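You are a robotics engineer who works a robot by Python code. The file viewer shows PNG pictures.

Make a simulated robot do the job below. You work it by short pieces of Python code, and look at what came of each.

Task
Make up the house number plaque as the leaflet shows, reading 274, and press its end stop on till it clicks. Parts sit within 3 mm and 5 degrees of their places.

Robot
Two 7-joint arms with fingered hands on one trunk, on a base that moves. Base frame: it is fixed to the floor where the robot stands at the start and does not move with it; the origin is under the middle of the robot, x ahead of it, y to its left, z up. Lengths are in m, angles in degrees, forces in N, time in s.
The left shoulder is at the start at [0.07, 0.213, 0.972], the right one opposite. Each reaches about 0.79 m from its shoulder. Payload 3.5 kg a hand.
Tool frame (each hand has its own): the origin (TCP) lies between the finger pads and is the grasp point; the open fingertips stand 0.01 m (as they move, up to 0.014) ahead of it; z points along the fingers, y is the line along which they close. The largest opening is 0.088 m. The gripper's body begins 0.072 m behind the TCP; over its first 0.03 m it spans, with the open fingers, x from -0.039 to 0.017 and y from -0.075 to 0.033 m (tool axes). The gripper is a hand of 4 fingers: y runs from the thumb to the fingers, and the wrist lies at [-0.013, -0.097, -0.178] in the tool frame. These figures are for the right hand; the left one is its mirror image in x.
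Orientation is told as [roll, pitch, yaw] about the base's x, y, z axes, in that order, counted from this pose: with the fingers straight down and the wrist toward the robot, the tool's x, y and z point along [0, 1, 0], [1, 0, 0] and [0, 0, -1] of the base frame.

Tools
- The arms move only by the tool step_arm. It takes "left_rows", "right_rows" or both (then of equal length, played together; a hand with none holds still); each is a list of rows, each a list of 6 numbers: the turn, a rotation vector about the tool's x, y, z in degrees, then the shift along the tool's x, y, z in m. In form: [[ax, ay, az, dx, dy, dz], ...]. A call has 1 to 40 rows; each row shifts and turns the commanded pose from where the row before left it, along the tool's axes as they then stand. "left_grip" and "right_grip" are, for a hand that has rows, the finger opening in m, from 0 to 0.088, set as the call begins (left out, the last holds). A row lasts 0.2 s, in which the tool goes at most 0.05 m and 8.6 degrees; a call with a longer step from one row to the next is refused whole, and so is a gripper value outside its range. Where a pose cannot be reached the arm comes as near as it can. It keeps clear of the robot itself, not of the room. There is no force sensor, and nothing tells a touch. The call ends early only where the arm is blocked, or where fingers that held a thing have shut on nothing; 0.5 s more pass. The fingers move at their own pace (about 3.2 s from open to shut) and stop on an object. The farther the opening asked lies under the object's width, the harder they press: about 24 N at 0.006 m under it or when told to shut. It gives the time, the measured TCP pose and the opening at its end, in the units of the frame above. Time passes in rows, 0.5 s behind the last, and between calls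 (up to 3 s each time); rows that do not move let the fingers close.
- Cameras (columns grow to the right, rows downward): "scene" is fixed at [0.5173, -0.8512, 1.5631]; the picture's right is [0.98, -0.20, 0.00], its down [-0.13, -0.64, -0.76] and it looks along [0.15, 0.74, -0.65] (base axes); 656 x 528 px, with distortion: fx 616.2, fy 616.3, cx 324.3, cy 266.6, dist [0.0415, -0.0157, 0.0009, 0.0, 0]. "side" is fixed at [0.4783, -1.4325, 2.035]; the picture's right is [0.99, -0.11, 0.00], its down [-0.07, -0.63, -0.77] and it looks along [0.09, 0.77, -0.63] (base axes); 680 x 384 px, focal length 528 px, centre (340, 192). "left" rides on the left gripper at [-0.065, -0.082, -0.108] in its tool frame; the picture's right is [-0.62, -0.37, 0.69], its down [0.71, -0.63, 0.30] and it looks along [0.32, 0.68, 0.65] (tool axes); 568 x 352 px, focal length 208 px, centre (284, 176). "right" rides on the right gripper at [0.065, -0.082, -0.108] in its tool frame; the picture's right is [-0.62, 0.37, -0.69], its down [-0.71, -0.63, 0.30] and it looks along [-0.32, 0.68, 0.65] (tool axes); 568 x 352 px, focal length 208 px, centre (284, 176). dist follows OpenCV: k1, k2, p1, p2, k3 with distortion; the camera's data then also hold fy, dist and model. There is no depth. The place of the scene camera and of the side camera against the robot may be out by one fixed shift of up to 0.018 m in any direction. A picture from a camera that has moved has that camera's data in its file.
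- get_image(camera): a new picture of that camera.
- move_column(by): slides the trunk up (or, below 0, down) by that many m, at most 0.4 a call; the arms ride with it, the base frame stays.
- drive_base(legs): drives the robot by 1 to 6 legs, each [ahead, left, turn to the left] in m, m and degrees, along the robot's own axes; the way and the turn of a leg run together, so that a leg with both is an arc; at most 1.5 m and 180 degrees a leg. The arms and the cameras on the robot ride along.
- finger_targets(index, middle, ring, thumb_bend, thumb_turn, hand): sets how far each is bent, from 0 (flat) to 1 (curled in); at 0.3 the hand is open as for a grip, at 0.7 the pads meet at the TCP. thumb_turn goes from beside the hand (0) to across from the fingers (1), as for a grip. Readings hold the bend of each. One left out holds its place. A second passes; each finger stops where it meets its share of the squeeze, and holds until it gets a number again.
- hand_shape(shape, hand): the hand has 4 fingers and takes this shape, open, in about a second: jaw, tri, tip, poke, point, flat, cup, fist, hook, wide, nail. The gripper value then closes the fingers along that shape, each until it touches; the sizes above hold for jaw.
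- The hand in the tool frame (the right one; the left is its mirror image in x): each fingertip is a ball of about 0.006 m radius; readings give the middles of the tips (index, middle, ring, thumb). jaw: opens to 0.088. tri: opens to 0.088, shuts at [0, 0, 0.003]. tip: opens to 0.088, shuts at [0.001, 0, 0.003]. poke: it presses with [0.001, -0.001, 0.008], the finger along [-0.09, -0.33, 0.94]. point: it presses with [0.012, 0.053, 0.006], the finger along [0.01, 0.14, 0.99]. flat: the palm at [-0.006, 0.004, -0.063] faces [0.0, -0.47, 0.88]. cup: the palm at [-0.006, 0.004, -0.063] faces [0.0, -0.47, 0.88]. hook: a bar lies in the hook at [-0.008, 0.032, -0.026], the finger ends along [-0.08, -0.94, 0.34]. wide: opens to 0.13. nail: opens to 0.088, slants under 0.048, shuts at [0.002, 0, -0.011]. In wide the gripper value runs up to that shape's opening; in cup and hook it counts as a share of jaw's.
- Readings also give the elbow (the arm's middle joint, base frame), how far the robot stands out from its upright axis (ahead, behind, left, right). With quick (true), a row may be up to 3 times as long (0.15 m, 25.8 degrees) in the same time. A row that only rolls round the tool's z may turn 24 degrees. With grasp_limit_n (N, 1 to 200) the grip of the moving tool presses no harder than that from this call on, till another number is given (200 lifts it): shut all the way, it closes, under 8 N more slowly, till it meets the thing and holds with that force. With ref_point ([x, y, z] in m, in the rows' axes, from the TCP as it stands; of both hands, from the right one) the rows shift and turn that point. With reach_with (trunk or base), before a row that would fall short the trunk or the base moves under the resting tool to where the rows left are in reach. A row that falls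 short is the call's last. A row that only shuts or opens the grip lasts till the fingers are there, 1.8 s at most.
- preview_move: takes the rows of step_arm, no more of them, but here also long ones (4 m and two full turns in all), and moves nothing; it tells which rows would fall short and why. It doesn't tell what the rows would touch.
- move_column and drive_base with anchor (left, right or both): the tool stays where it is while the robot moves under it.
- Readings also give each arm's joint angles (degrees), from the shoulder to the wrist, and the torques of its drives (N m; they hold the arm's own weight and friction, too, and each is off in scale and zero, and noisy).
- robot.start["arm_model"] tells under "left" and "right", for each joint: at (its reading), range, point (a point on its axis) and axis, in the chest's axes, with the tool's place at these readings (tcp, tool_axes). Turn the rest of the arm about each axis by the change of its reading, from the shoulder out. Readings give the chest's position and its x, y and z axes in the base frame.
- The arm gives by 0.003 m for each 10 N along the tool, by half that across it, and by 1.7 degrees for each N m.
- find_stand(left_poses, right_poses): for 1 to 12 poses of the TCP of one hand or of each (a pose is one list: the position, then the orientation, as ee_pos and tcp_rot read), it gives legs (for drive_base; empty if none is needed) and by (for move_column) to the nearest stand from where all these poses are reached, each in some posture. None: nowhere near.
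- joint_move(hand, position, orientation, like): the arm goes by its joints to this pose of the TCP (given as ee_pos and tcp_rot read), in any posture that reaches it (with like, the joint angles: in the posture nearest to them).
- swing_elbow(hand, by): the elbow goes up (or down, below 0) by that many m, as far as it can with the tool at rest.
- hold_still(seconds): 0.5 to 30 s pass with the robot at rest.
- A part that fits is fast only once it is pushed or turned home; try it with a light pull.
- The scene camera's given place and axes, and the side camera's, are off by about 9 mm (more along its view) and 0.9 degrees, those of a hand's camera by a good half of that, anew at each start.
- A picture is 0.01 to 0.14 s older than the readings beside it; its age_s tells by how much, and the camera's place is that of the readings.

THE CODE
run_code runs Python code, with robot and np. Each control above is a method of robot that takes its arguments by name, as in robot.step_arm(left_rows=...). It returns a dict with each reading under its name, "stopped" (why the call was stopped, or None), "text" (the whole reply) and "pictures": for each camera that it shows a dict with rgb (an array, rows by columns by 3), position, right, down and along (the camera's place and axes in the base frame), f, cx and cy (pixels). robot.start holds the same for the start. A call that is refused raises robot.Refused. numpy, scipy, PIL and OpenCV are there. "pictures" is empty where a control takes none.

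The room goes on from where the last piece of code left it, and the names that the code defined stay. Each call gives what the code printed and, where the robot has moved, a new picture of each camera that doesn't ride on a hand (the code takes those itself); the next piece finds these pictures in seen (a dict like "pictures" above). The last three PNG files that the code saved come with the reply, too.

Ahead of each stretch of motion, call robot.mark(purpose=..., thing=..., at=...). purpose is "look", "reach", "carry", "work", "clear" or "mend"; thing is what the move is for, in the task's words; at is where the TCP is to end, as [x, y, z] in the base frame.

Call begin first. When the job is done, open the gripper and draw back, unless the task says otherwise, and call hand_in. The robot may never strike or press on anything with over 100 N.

Request:
begin()

```text
The code runs in /workdir/runs/start0.
time: 0.0
left_ee_pos: [0.428, 0.1891, 0.9894]
left_tcp_rot: [0.0, 0.1, 0.1]
left_opening: 0.0879
left_shape: jaw
left_bend: [0.3, 0.3, 0.3, 0.3, 0.97]
left_fingertips: [[-0.0051, 0.0491, 0.0022], [0.0093, 0.05, 0.0022], [0.0224, 0.0495, -0.0001], [-0.0002, -0.05, 0.0008]]
left_joint angles: [169.8, 37.0, 48.4, 122.0, 61.7, -21.3, -11.9]
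left_joint torques: [6.81, -3.66, 3.74, -4.68, -0.19, 0.4, 0.0]
left_elbow: [0.1319, 0.3757, 1.2125]
right_ee_pos: [0.4353, -0.22, 1.0488]
right_tcp_rot: [0.0, -0.1, -0.1]
right_opening: 0.0879
right_shape: jaw
right_bend: [0.3, 0.3, 0.3, 0.3, 0.97]
right_fingertips: [[0.0051, 0.0493, 0.0018], [-0.0093, 0.0501, 0.0023], [-0.0223, 0.0496, 0.0], [0.0, -0.05, 0.001]]
right_joint angles: [169.8, 39.1, 53.0, 108.5, 72.8, -27.9, -27.0]
right_joint torques: [8.82, -2.67, 4.99, -3.98, -0.27, 0.39, 0.06]
right_elbow: [0.1316, -0.3812, 1.2064]
trunk travel left (down, up): [-0.535, 0.305]
robot x, y, heading: [-0.0011, 0.0032, 0.3]
stands out: [0.5, 0.265, 0.447, 0.457]
chest position: [0.0015, -0.0, 0.9701]
chest axes: [[1.0, 0.0, -0.002], [0.0, 1.0, 0.0001], [0.002, -0.0001, 1.0]]
at 0 s; pictures: scene, side
```

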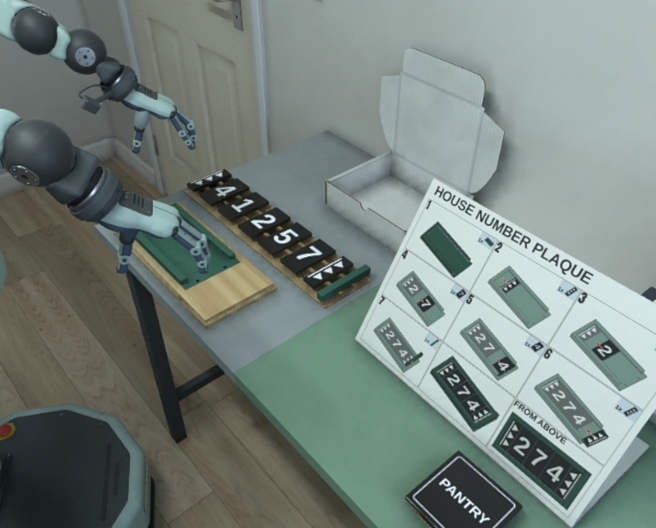

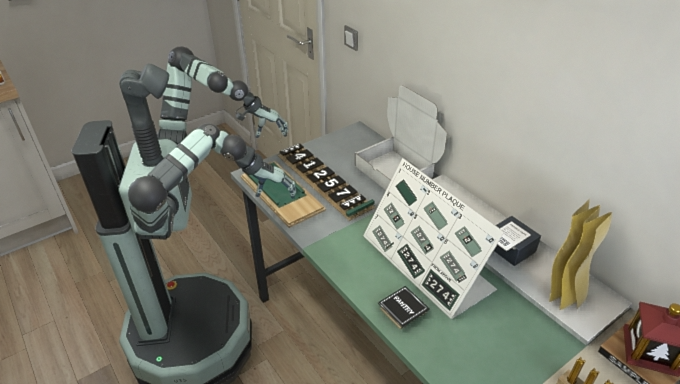

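```python
from PIL import Image
import cv2, os
print(robot.start.keys())
P=robot.start['pictures']
for k,v in P.items():
    print(k,{a:(b if a!='rgb' else b.shape) for a,b in v.items()})
def save(a,n): Image.fromarray(np.asarray(a).astype(np.uint8)).save(n)
def crop(p,box,s,n):
    a=p['rgb'] if isinstance(p,dict) else p
    im=Image.fromarray(np.asarray(a).astype(np.uint8)).crop(box)
    im=im.resize((int(im.width*s),int(im.height*s)),Image.LANCZOS); im.save(n)
crop(P['scene'],(345,170,656,528),3.5,'leaf.png')
crop(P['scene'],(110,150,390,340),4.5,'work.png')
L=robot.get_image(camera='left'); R=robot.get_image(camera='right')
print(L.keys(), L['text'])
save(np.vstack([L['pictures']['left']['rgb'],R['pictures']['right']['rgb']]),'h.png')
crop(np.vstack([L['pictures']['left']['rgb'],R['pictures']['right']['rgb']]),(0,0,568,704),2,'h.png')
print(robot.start['arm_model'])
```

```text
dict_keys(['stopped', 'text', 'time', 'left_ee_pos', 'left_tcp_rot', 'left_opening', 'left_shape', 'left_bend', 'left_fingertips', 'left_joint angles', 'left_joint torques', 'left_elbow', 'right_ee_pos', 'right_tcp_rot', 'right_opening', 'right_shape', 'right_bend', 'right_fingertips', 'right_joint angles', 'right_joint torques', 'right_elbow', 'trunk travel left (down, up)', 'robot x, y, heading', 'stands out', 'chest position', 'chest axes', 'pictures', 'arm_model'])
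scene {'position': array([ 0.5173, -0.8512,  1.5631]), 'right': array([ 0.9807, -0.1954,  0.    ]), 'down': array([-0.1277, -0.6408, -0.757 ]), 'along': array([ 0.1479,  0.7425, -0.6534]), 'f': 616.2, 'cx': 324.3, 'cy': 266.6, 'fy': 616.3, 'dist': array([ 0.0415, -0.0157,  0.0009,  0.    ,  0.    ]), 'model': 'radial', 'age_s': 0.046, 'rgb': (528, 656, 3)}
right {'position': array([ 0.3536, -0.1546,  1.1575]), 'right': array([ 0.3677, -0.6213,  0.6919]), 'down': array([-0.6301, -0.7137, -0.3059]), 'along': array([ 0.6839, -0.3235, -0.654 ]), 'f': 208.0, 'cx': 284.0, 'cy': 176.0, 'age_s': 0.048, 'rgb': (352, 568, 3)}
left {'position': array([0.3474, 0.1233, 1.097 ]), 'right': array([-0.3701, -0.6205, -0.6914]), 'down': array([-0.6307,  0.7143, -0.3034]), 'along': array([ 0.682 ,  0.3237, -0.6557]), 'f': 208.0, 'cx': 284.0, 'cy': 176.0, 'age_s': 0.039, 'rgb': (352, 568, 3)}
side {'position': array([ 0.4783, -1.4325,  2.035 ]), 'right': array([ 0.9938, -0.1115,  0.    ]), 'down': array([-0.0707, -0.6305, -0.7729]), 'along': array([ 0.0862,  0.7681, -0.6345]), 'f': 527.5, 'cx': 340.0, 'cy': 192.0, 'age_s': 0.104, 'rgb': (384, 680, 3)}
dict_keys(['stopped', 'text', 'taken', 'pictures']) taken
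{'left': {'at': [169.77, 36.95, 48.45, 122.04, 61.68, -21.27, -11.91], 'range': [[-66.0, 170.0], [-23.0, 147.0], [-147.0, 147.0], [2.0, 144.0], [-84.0, 84.0], [-115.0, 115.0], [-172.0, 172.0]], 'point': [[0.0681, 0.1455, 0.0003], [0.0681, 0.213, 0.0003], [0.0805, 0.2662, 0.0699], [0.1306, 0.3731, 0.2419], [0.2663, 0.1956, 0.235], [0.3275, 0.2011, 0.1968], [0.3607, 0.2011, 0.153]], 'axis': [[0.0, -1.0, 0.0001], [-0.9845, 0.0, 0.1756], [-0.1403, -0.6012, -0.7867], [0.6667, 0.53, -0.524], [0.5073, 0.1924, 0.84], [0.1644, -0.9785, 0.1248], [-0.6043, 0.0001, 0.7968]], 'slides': [False, False, False, False, False, False, False], 'tcp': [0.4249, 0.1884, 0.0193], 'tool_axes': [[0.0, 1.0, -0.0001], [1.0, 0.0, 0.0031], [0.0031, -0.0001, -1.0]]}, 'right': {'at': [169.77, 39.11, 52.99, 108.46, 72.76, -27.85, -27.0], 'range': [[-66.0, 170.0], [-23.0, 147.0], [-147.0, 147.0], [2.0, 144.0], [-84.0, 84.0], [-115.0, 115.0], [-172.0, 172.0]], 'point': [[0.0681, -0.1453, 0.0003], [0.0681, -0.2128, 0.0003], [0.0801, -0.2686, 0.0679], [0.128, -0.381, 0.237], [0.2715, -0.2181, 0.29], [0.3341, -0.2335, 0.2572], [0.3674, -0.2335, 0.2134]], 'axis': [[0.0, -1.0, 0.0001], [0.9845, 0.0, -0.1756], [0.1363, -0.6307, 0.764], [-0.7195, 0.4671, 0.514], [-0.3449, 0.402, -0.8482], [-0.3625, -0.8906, -0.2747], [0.6044, -0.0003, -0.7967]], 'slides': [False, False, False, False, False, False, False], 'tcp': [0.4316, -0.2209, 0.0797], 'tool_axes': [[0.0009, 1.0, 0.0003], [1.0, -0.0009, 0.0032], [0.0032, 0.0003, -1.0]]}}
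at 0 s; pictures: leaf.png, work.png, h.png
```

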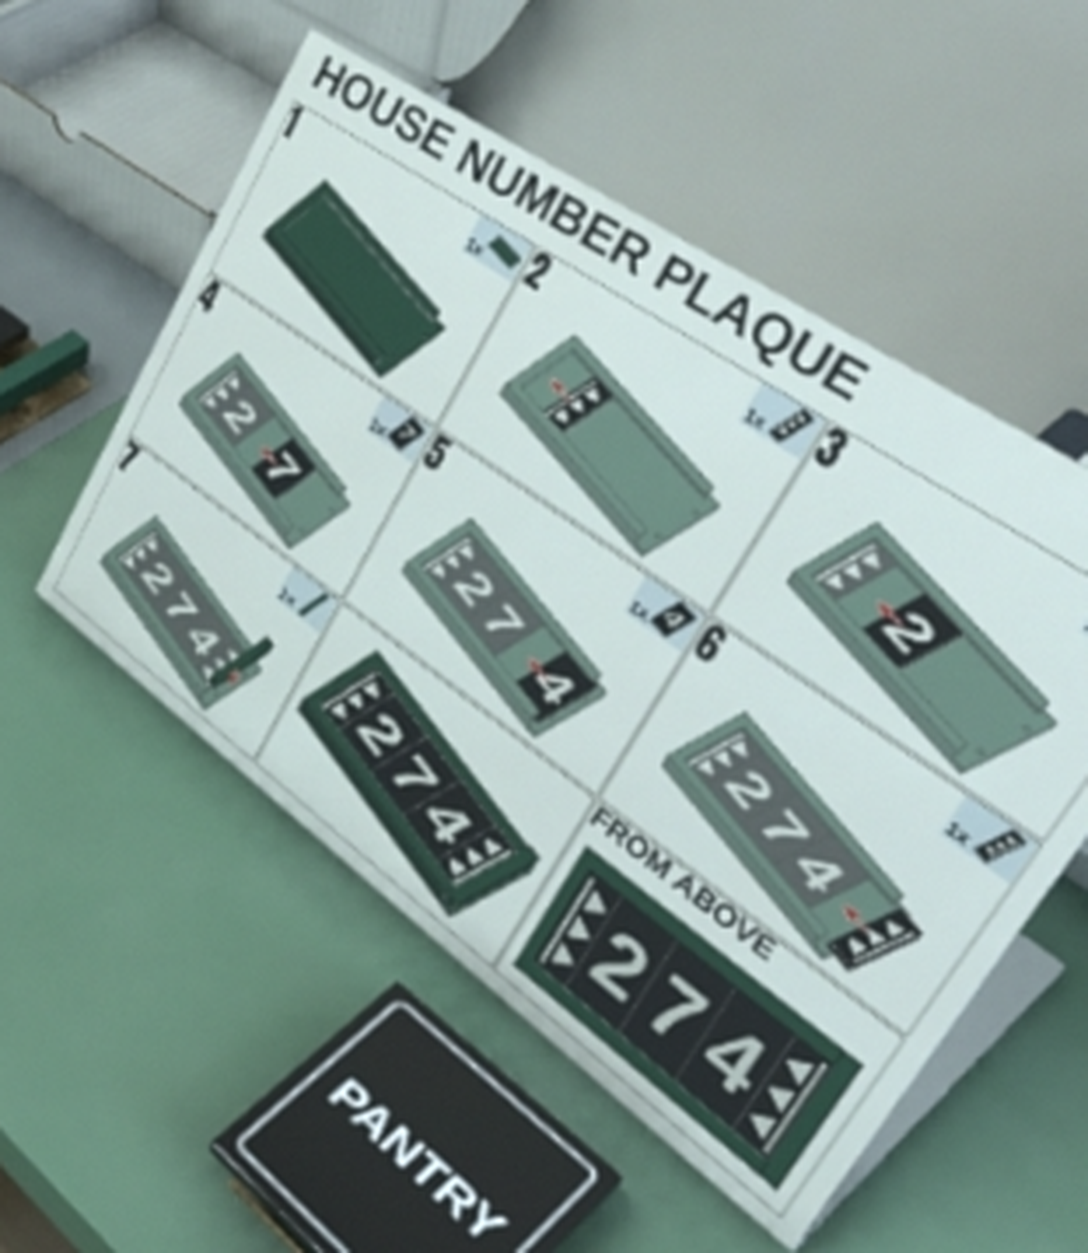

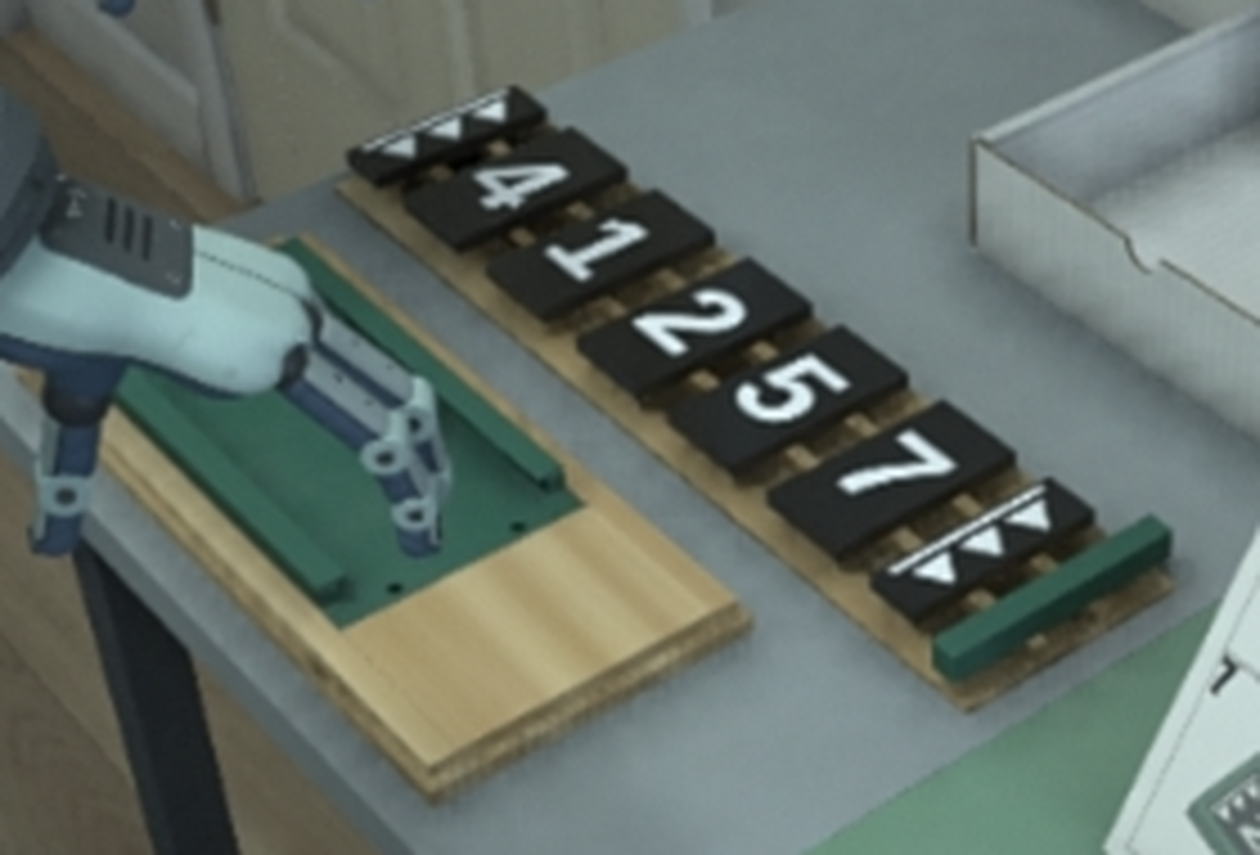

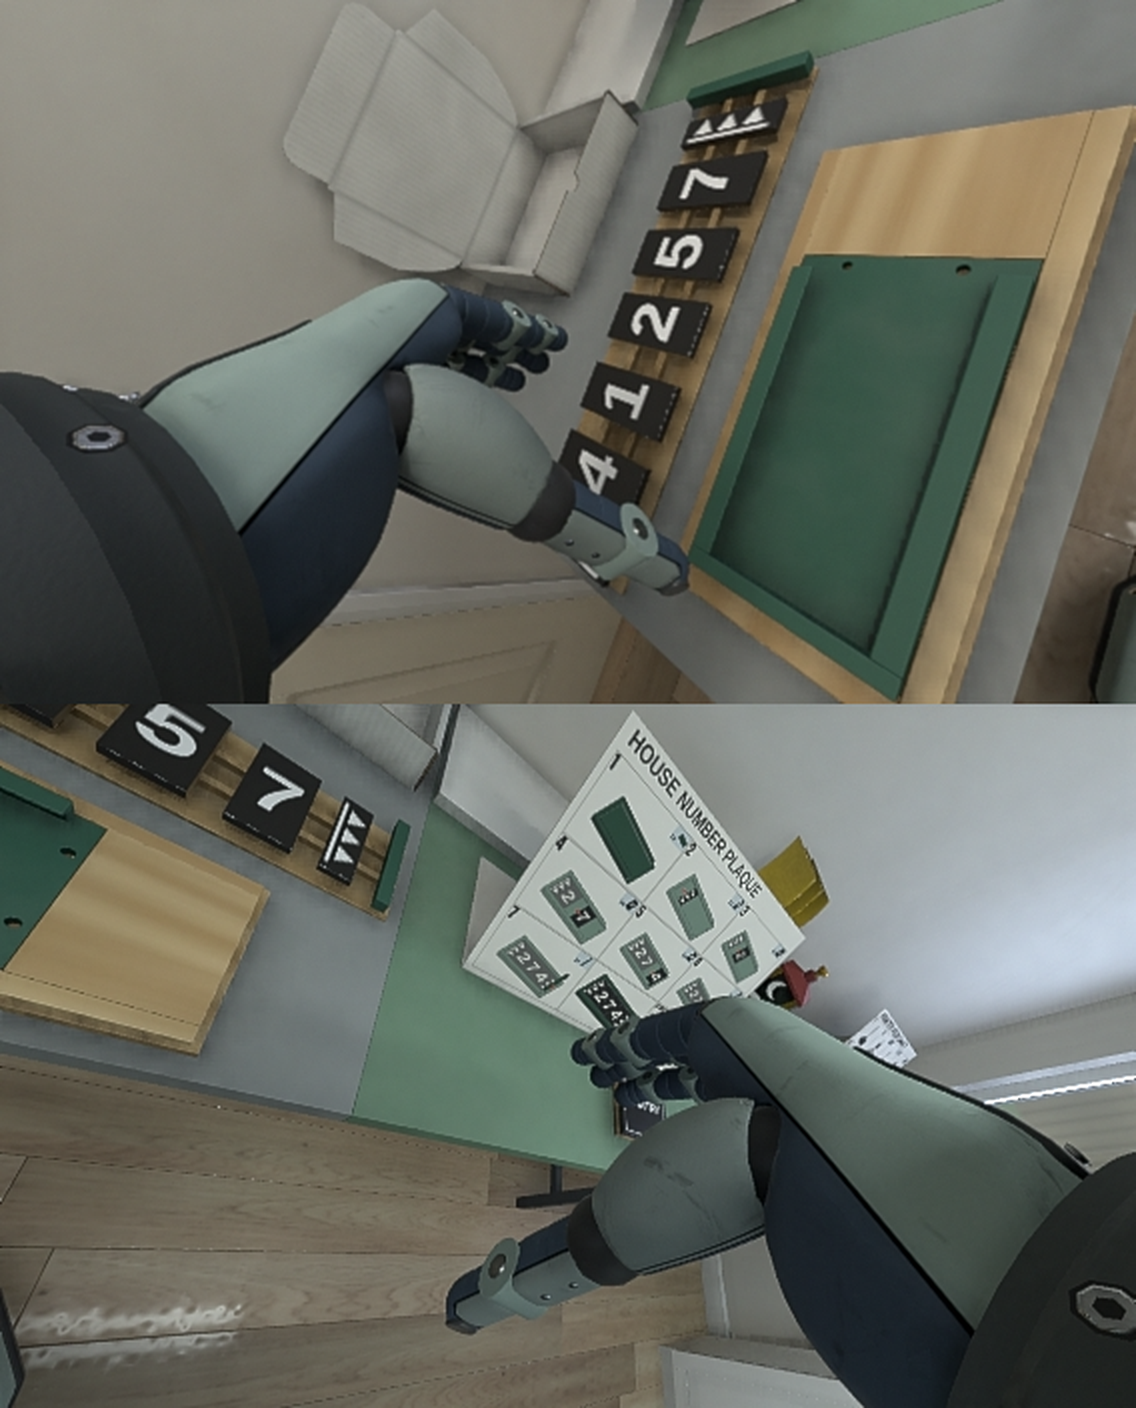

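```python
P0={k:dict(v) for k,v in P.items()}
acc={k:[] for k in P0}
for i in range(6):
    for k in P0:
        acc[k].append(robot.get_image(camera=k)['pictures'][k]['rgb'].astype(float))
for k in P0:
    print(k,np.std(acc[k],axis=0).mean())
    P0[k]['rgb']=np.mean(acc[k],axis=0).round().astype(np.uint8)
src=np.float32([[433,179],[356,339],[572,527],[656,305]])
# grid corners
src=np.float32([[345+298/3.5,170+104/3.5],[345+55/3.5,170+583/3.5],[345+790/3.5,170+1222/3.5],[345+1045/3.5,170+838/3.5]])
dst=np.float32([[30,30],[30,930],[1380,930],[1380,330]])
H=cv2.getPerspectiveTransform(src,dst)
w=cv2.warpPerspective(P0['scene']['rgb'],H,(1420,960),flags=cv2.INTER_LANCZOS4)
save(w,'leaf.png')
crop(P0['left'],(270,10,568,352),4,'l.png')
crop(P0['right'],(0,0,240,200),5,'r.png')
```

```text
scene 0.6960957814082447
right 7.4992935916491
left 1.2387372436089323
side 0.7196807649933665
at 0 s; pictures: leaf.png, l.png, r.png
```

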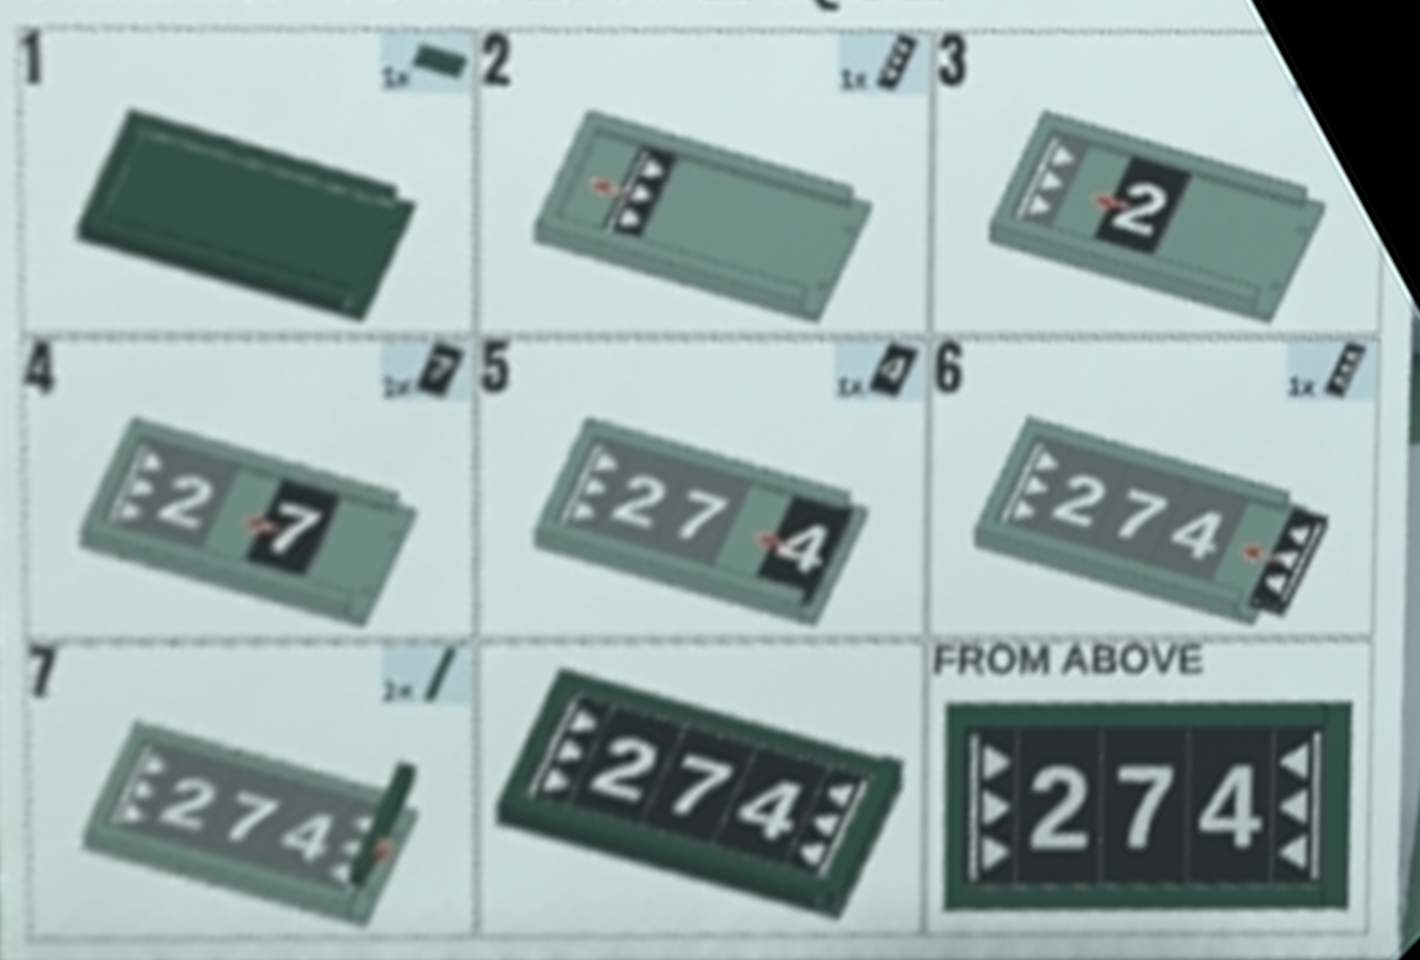

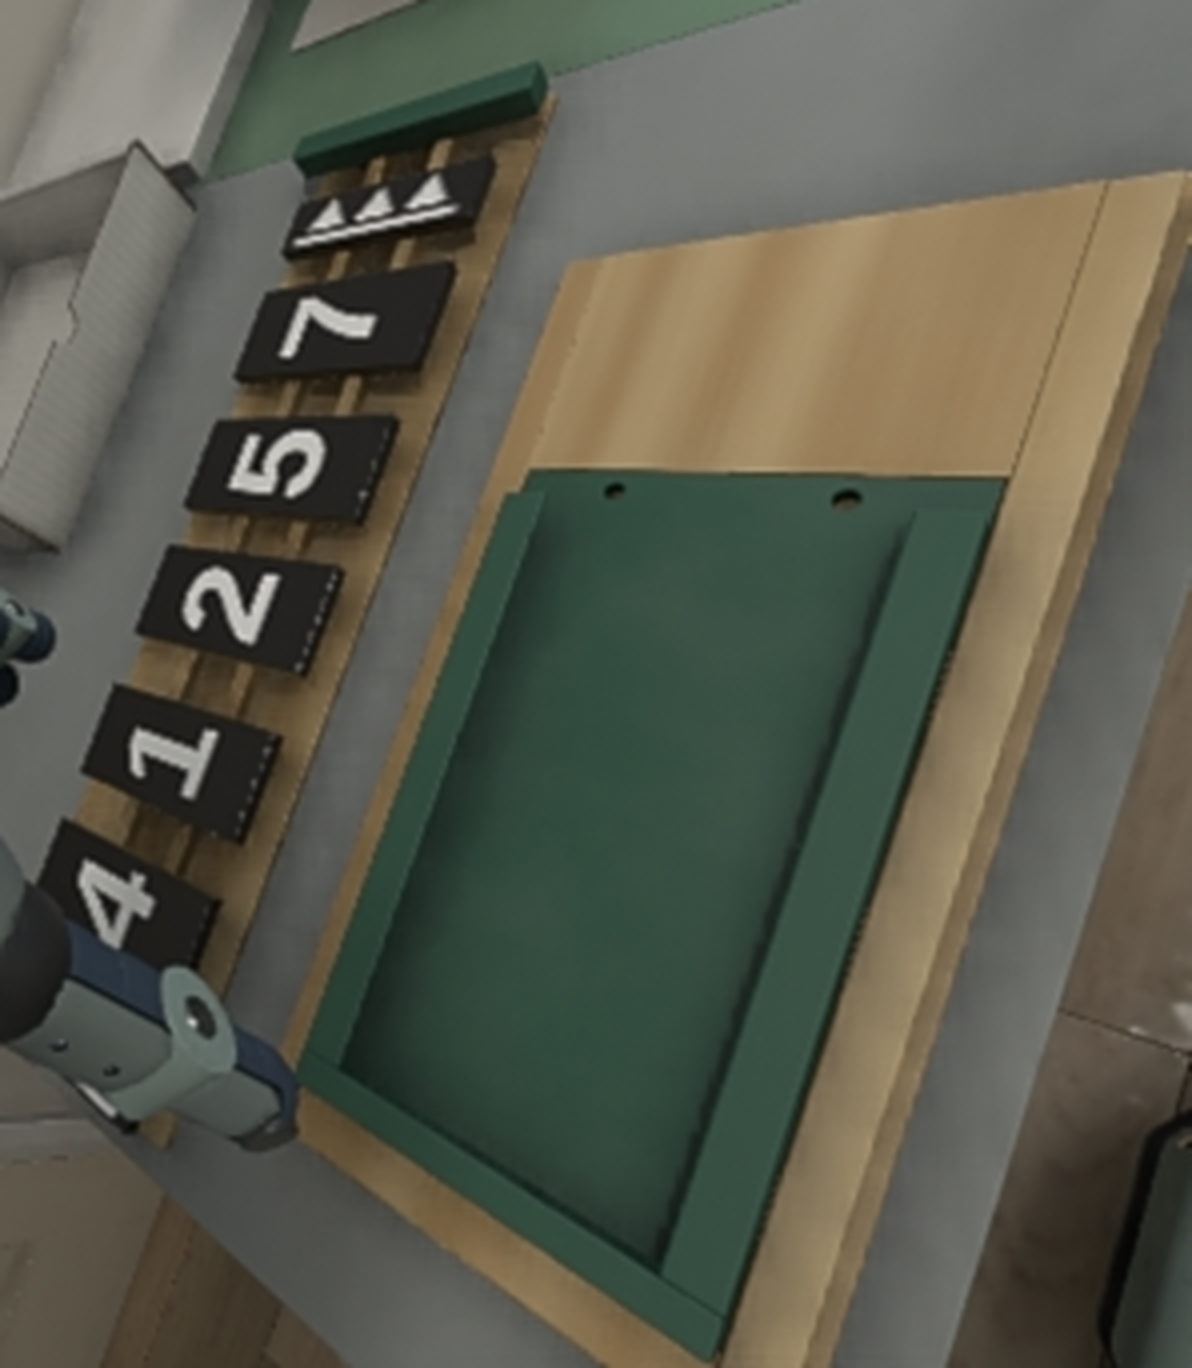

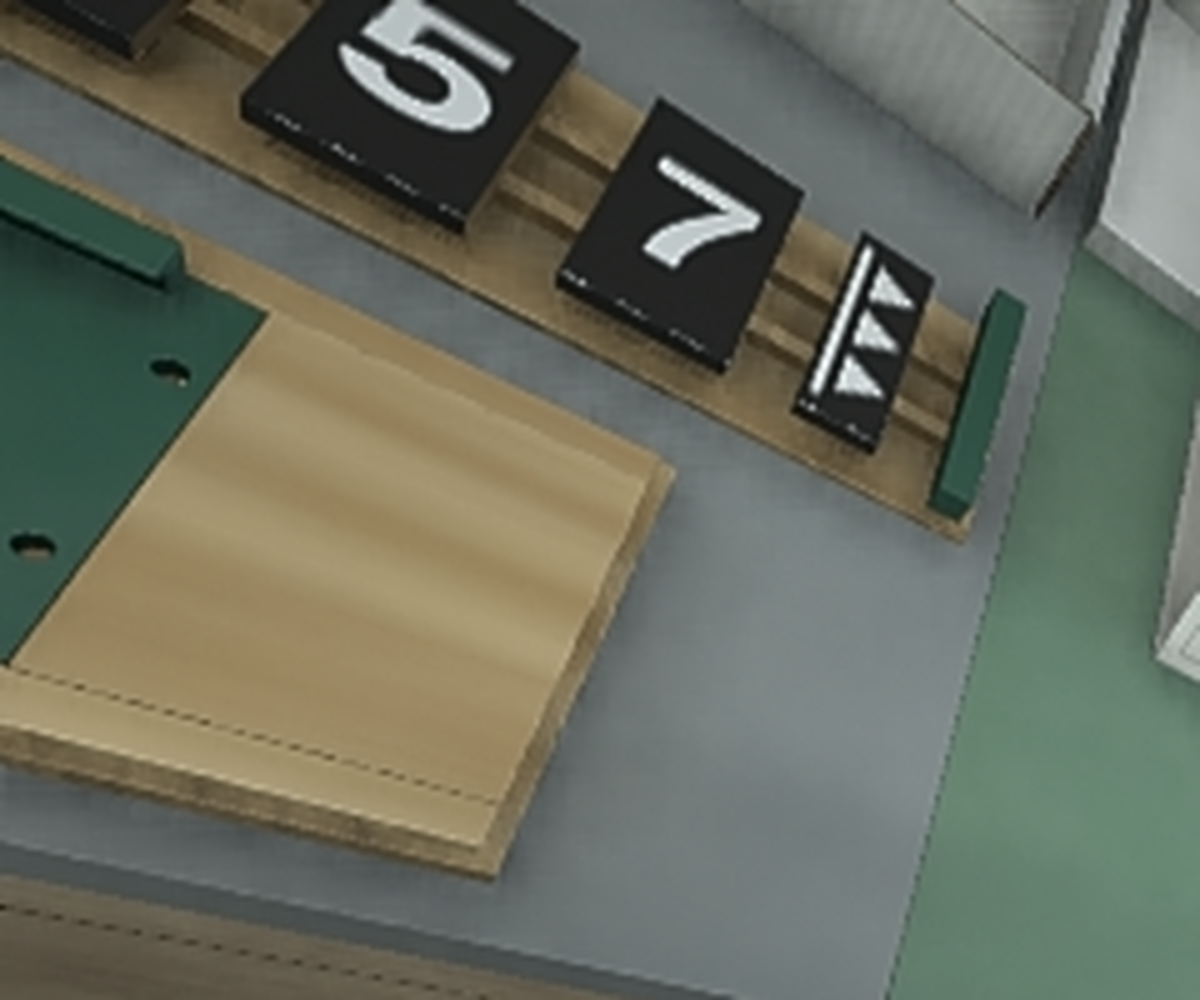

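```python
from scipy.spatial.transform import Rotation as Rot
from scipy.optimize import least_squares
from PIL import ImageDraw
np.set_printoptions(precision=4,suppress=True,linewidth=160)
def camR(p):
    M=np.array([p['right'],p['down'],p['along']]).T
    u,s,vt=np.linalg.svd(M); return u@vt
def proj(p,X):
    X=np.atleast_2d(X).astype(float)
    c=(X-p['position'])@camR(p)
    x=c[:,0]/c[:,2]; y=c[:,1]/c[:,2]
    if 'dist' in p:
        k1,k2,p1,p2,k3=p['dist']; r2=x*x+y*y; k=1+k1*r2+k2*r2*r2+k3*r2**3
        x,y=x*k+2*p1*x*y+p2*(r2+2*x*x), y*k+p1*(r2+2*y*y)+2*p2*x*y
    return np.c_[p['f']*x+p['cx'],p.get('fy',p['f'])*y+p['cy']]
def ray(p,uv):
    x=(uv[0]-p['cx'])/p['f']; y=(uv[1]-p['cy'])/p.get('fy',p['f'])
    if 'dist' in p:
        x,y=cv2.undistortPoints(np.array([[[x,y]]],float),np.eye(3),np.array(p['dist']))[0,0]
    d=camR(p)@np.array([x,y,1.]); return d/np.linalg.norm(d)
def onz(p,uv,z):
    d=ray(p,uv); return p['position']+d*(z-p['position'][2])/d[2]
def tri(obs):
    A=np.zeros((3,3));b=np.zeros(3)
    for p,uv in obs:
        d=ray(p,uv);M=np.eye(3)-np.outer(d,d);A+=M;b+=M@p['position']
    X=np.linalg.solve(A,b); return X,[ (proj(p,X)[0]-uv).round(1) for p,uv in obs]
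def zoom(p,box,s,n=None,step=10,pts=None,lines=None,gain=1.0,gamma=1.0,grid=True):
    a=p['rgb'] if isinstance(p,dict) else p
    a=np.clip(255*(np.asarray(a)/255.)**gamma*gain,0,255)
    box=[int(round(b)) for b in box]
    im=Image.fromarray(a.astype(np.uint8)).crop(box)
    im=im.resize((int(im.width*s),int(im.height*s)),Image.BICUBIC)
    d=ImageDraw.Draw(im)
    T=lambda u:((u[0]-box[0])*s,(u[1]-box[1])*s)
    if grid:
      for x in range((box[0]//step+1)*step,box[2],step):
        d.text(((x-box[0])*s+2,0),str(x),fill=(255,255,0))
        for y in range((box[1]//step+1)*step,box[3],step):
            X,Y=T((x,y)); d.line([X-2,Y,X+2,Y],fill=(255,255,0)); d.line([X,Y-2,X,Y+2],fill=(255,255,0))
      for y in range((box[1]//step+1)*step,box[3],step): d.text((0,(y-box[1])*s+2),str(y),fill=(255,255,0))
    for l in (lines or []):
        d.line([T(u) for u in l],fill=(255,0,255))
    for u in (pts if pts is not None else []):
        X,Y=T(u); d.ellipse([X-3,Y-3,X+3,Y+3],outline=(255,0,0))
    if n: im.save(n)
    return im
zoom(P0['scene'],(165,240,290,335),10,'a.png',gamma=.7)
zoom(P0['scene'],(250,210,380,315),10,'b.png',gamma=.7)
zoom(P0['scene'],(165,160,295,245),10,'c.png',gamma=.7)
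```

```text
at 0 s; pictures: a.png, b.png, c.png
```

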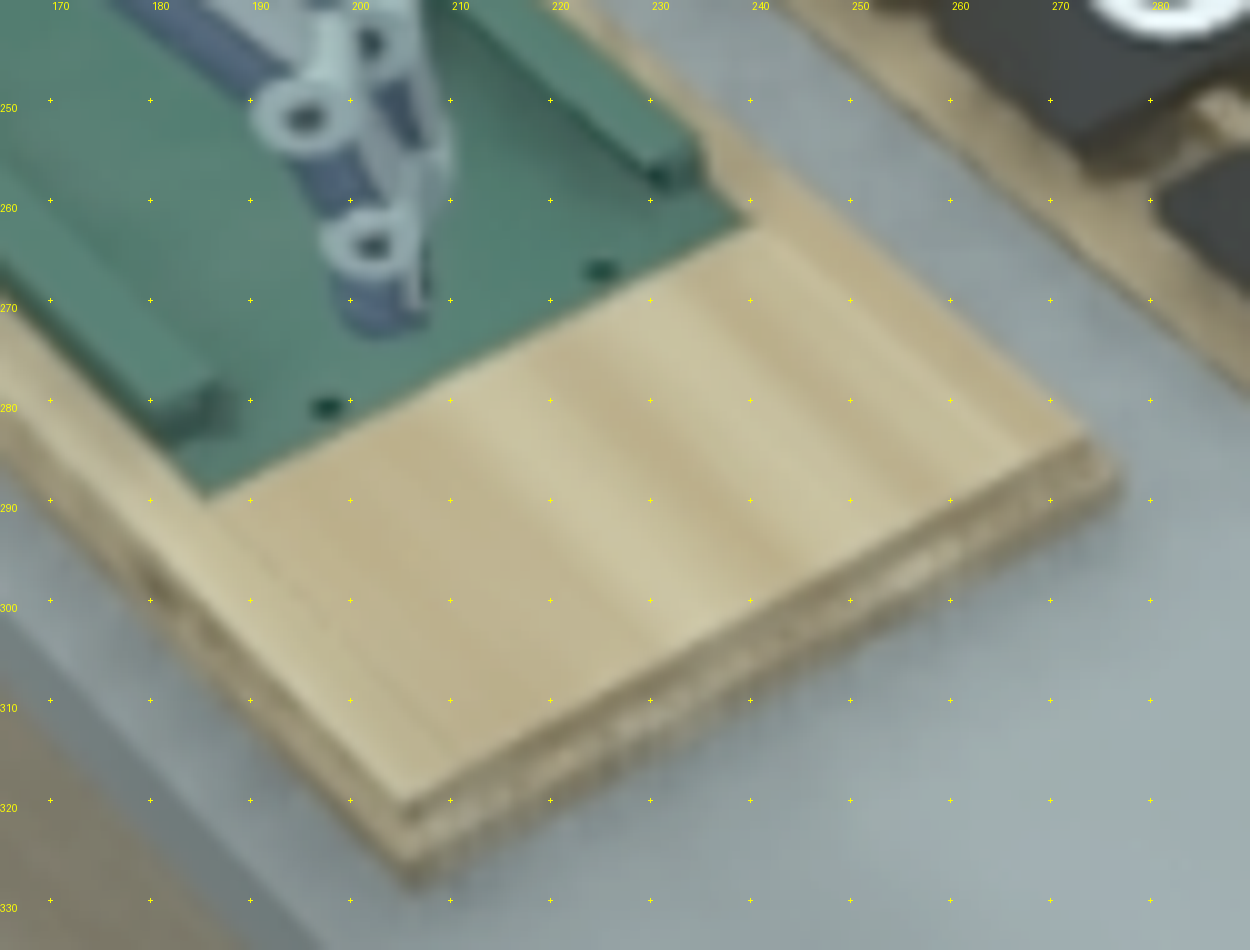

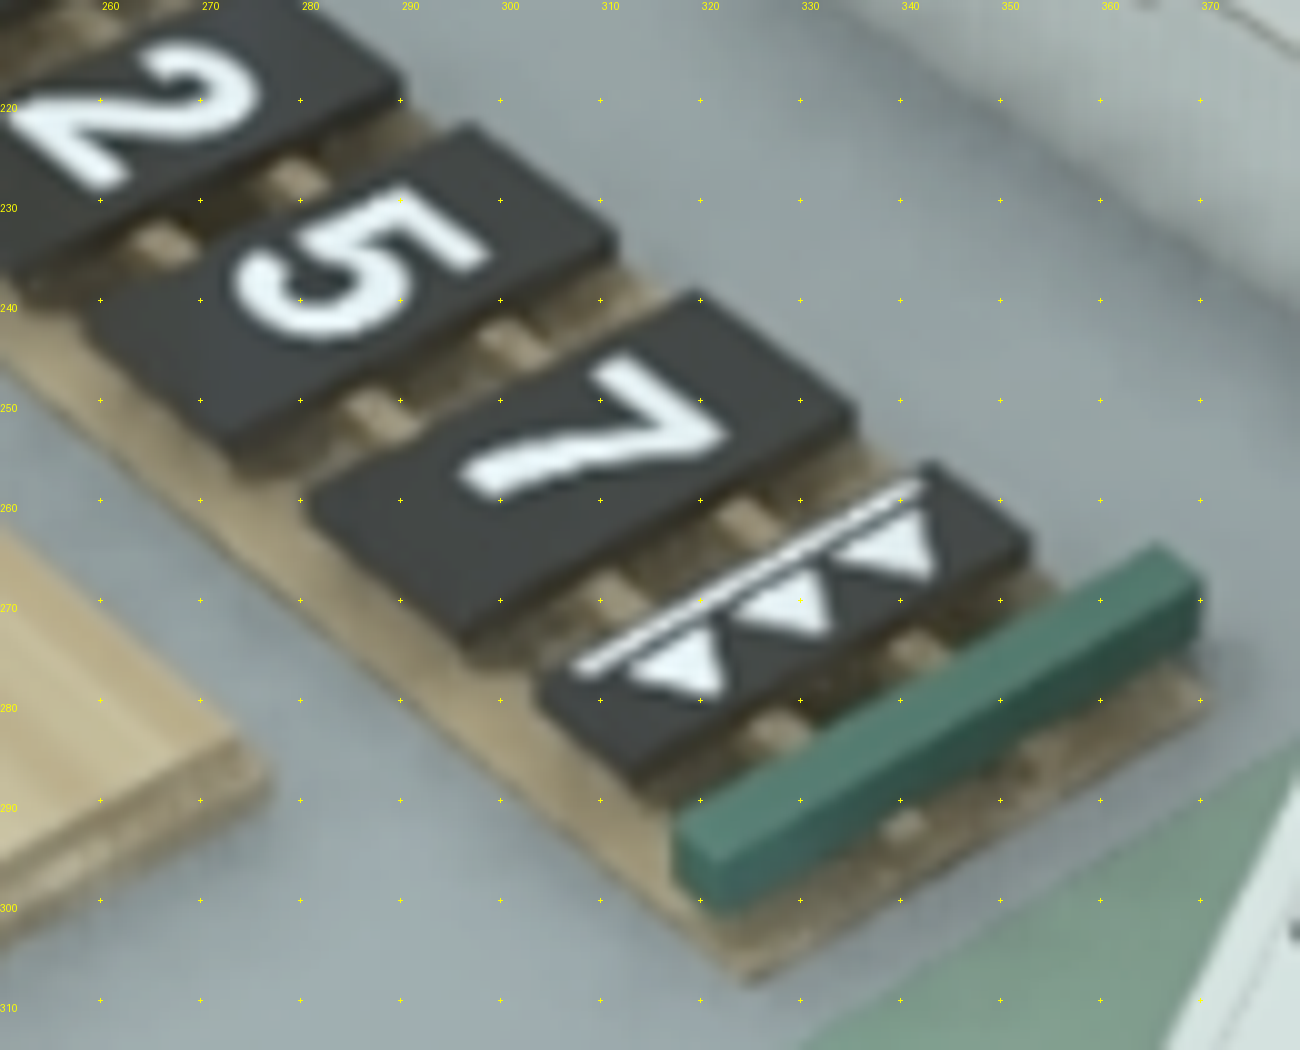

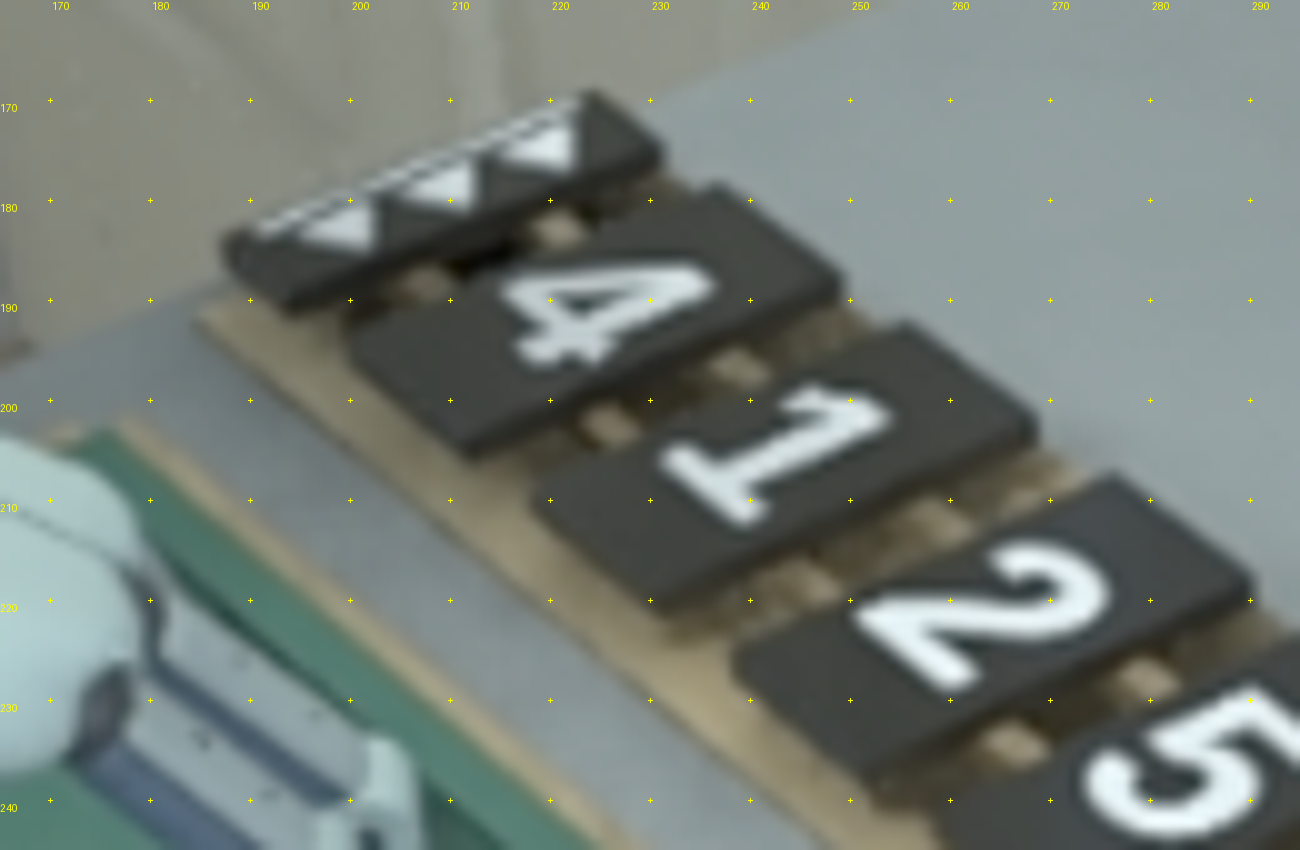

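```python
zoom(P0['left'],(300,15,430,150),9,'a.png',gamma=.7)
zoom(P0['left'],(380,45,568,160),7,'b.png',gamma=.7)
zoom(P0['left'],(235,135,385,305),8,'c.png',gamma=.7)
```

```text
at 0 s; pictures: a.png, b.png, c.png
```

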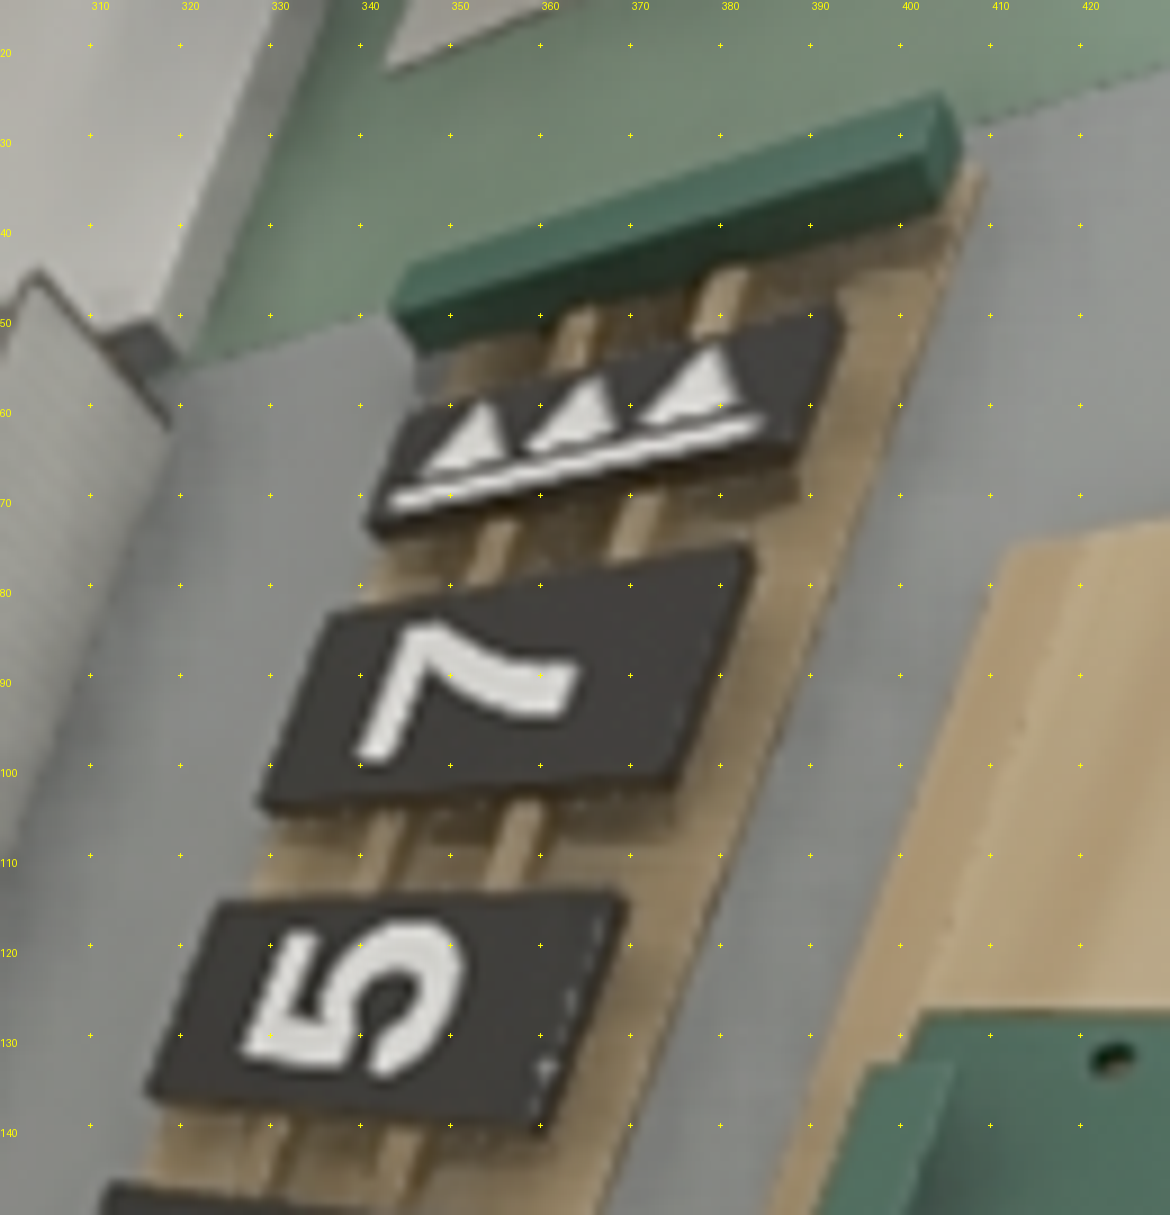

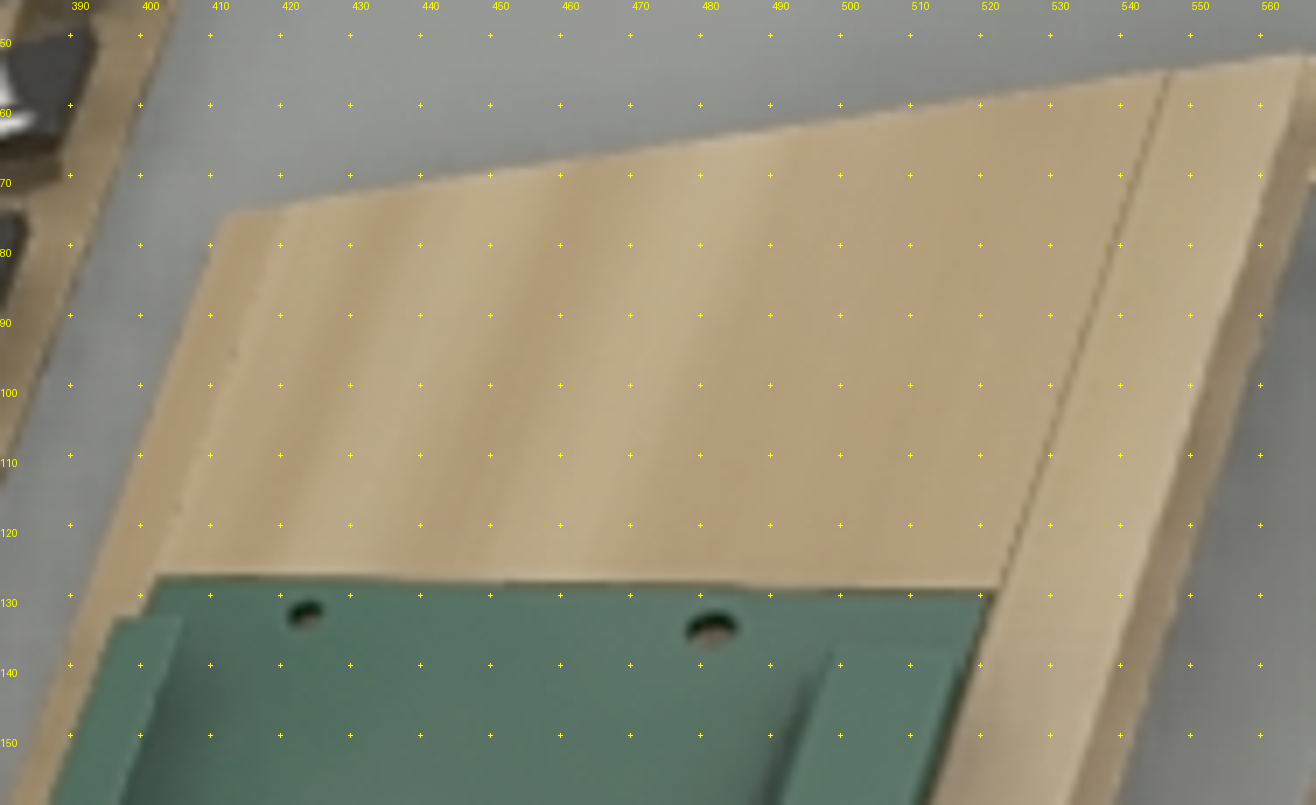

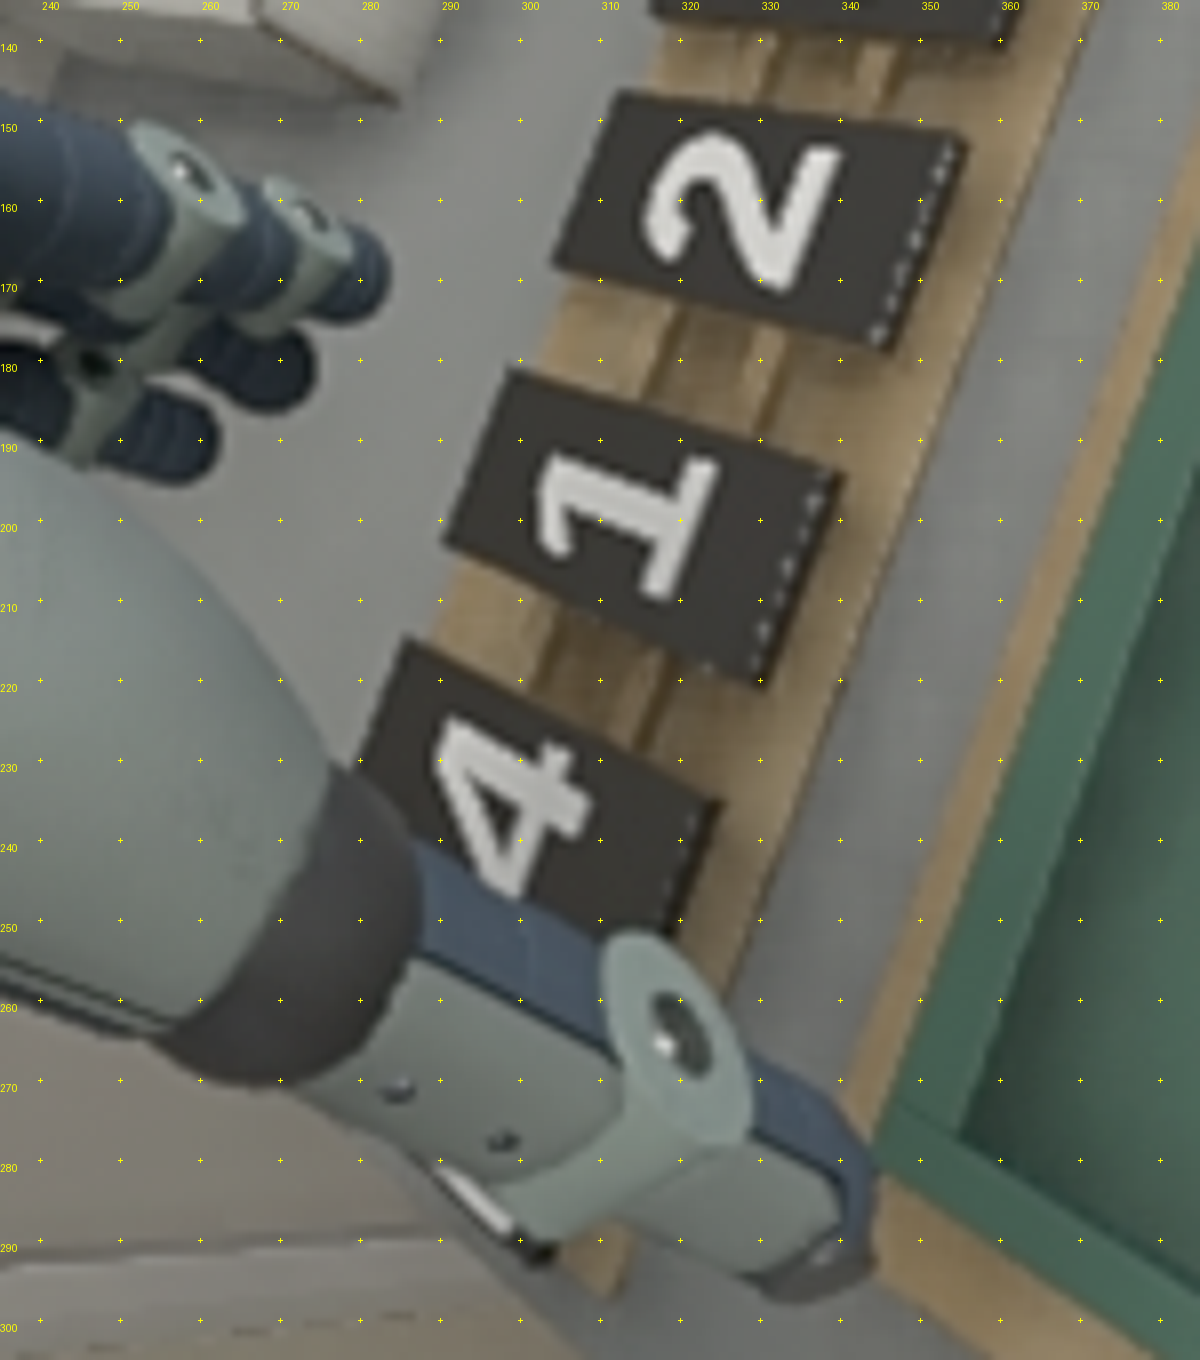

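```python
zoom(P0['right'],(0,0,145,135),9,'a.png',gamma=.7)
zoom(P0['right'],(100,10,220,120),10,'b.png',gamma=.7)
zoom(P0['left'],(330,255,480,352),9,'c.png',gamma=.7)
```

```text
at 0 s; pictures: a.png, b.png, c.png
```

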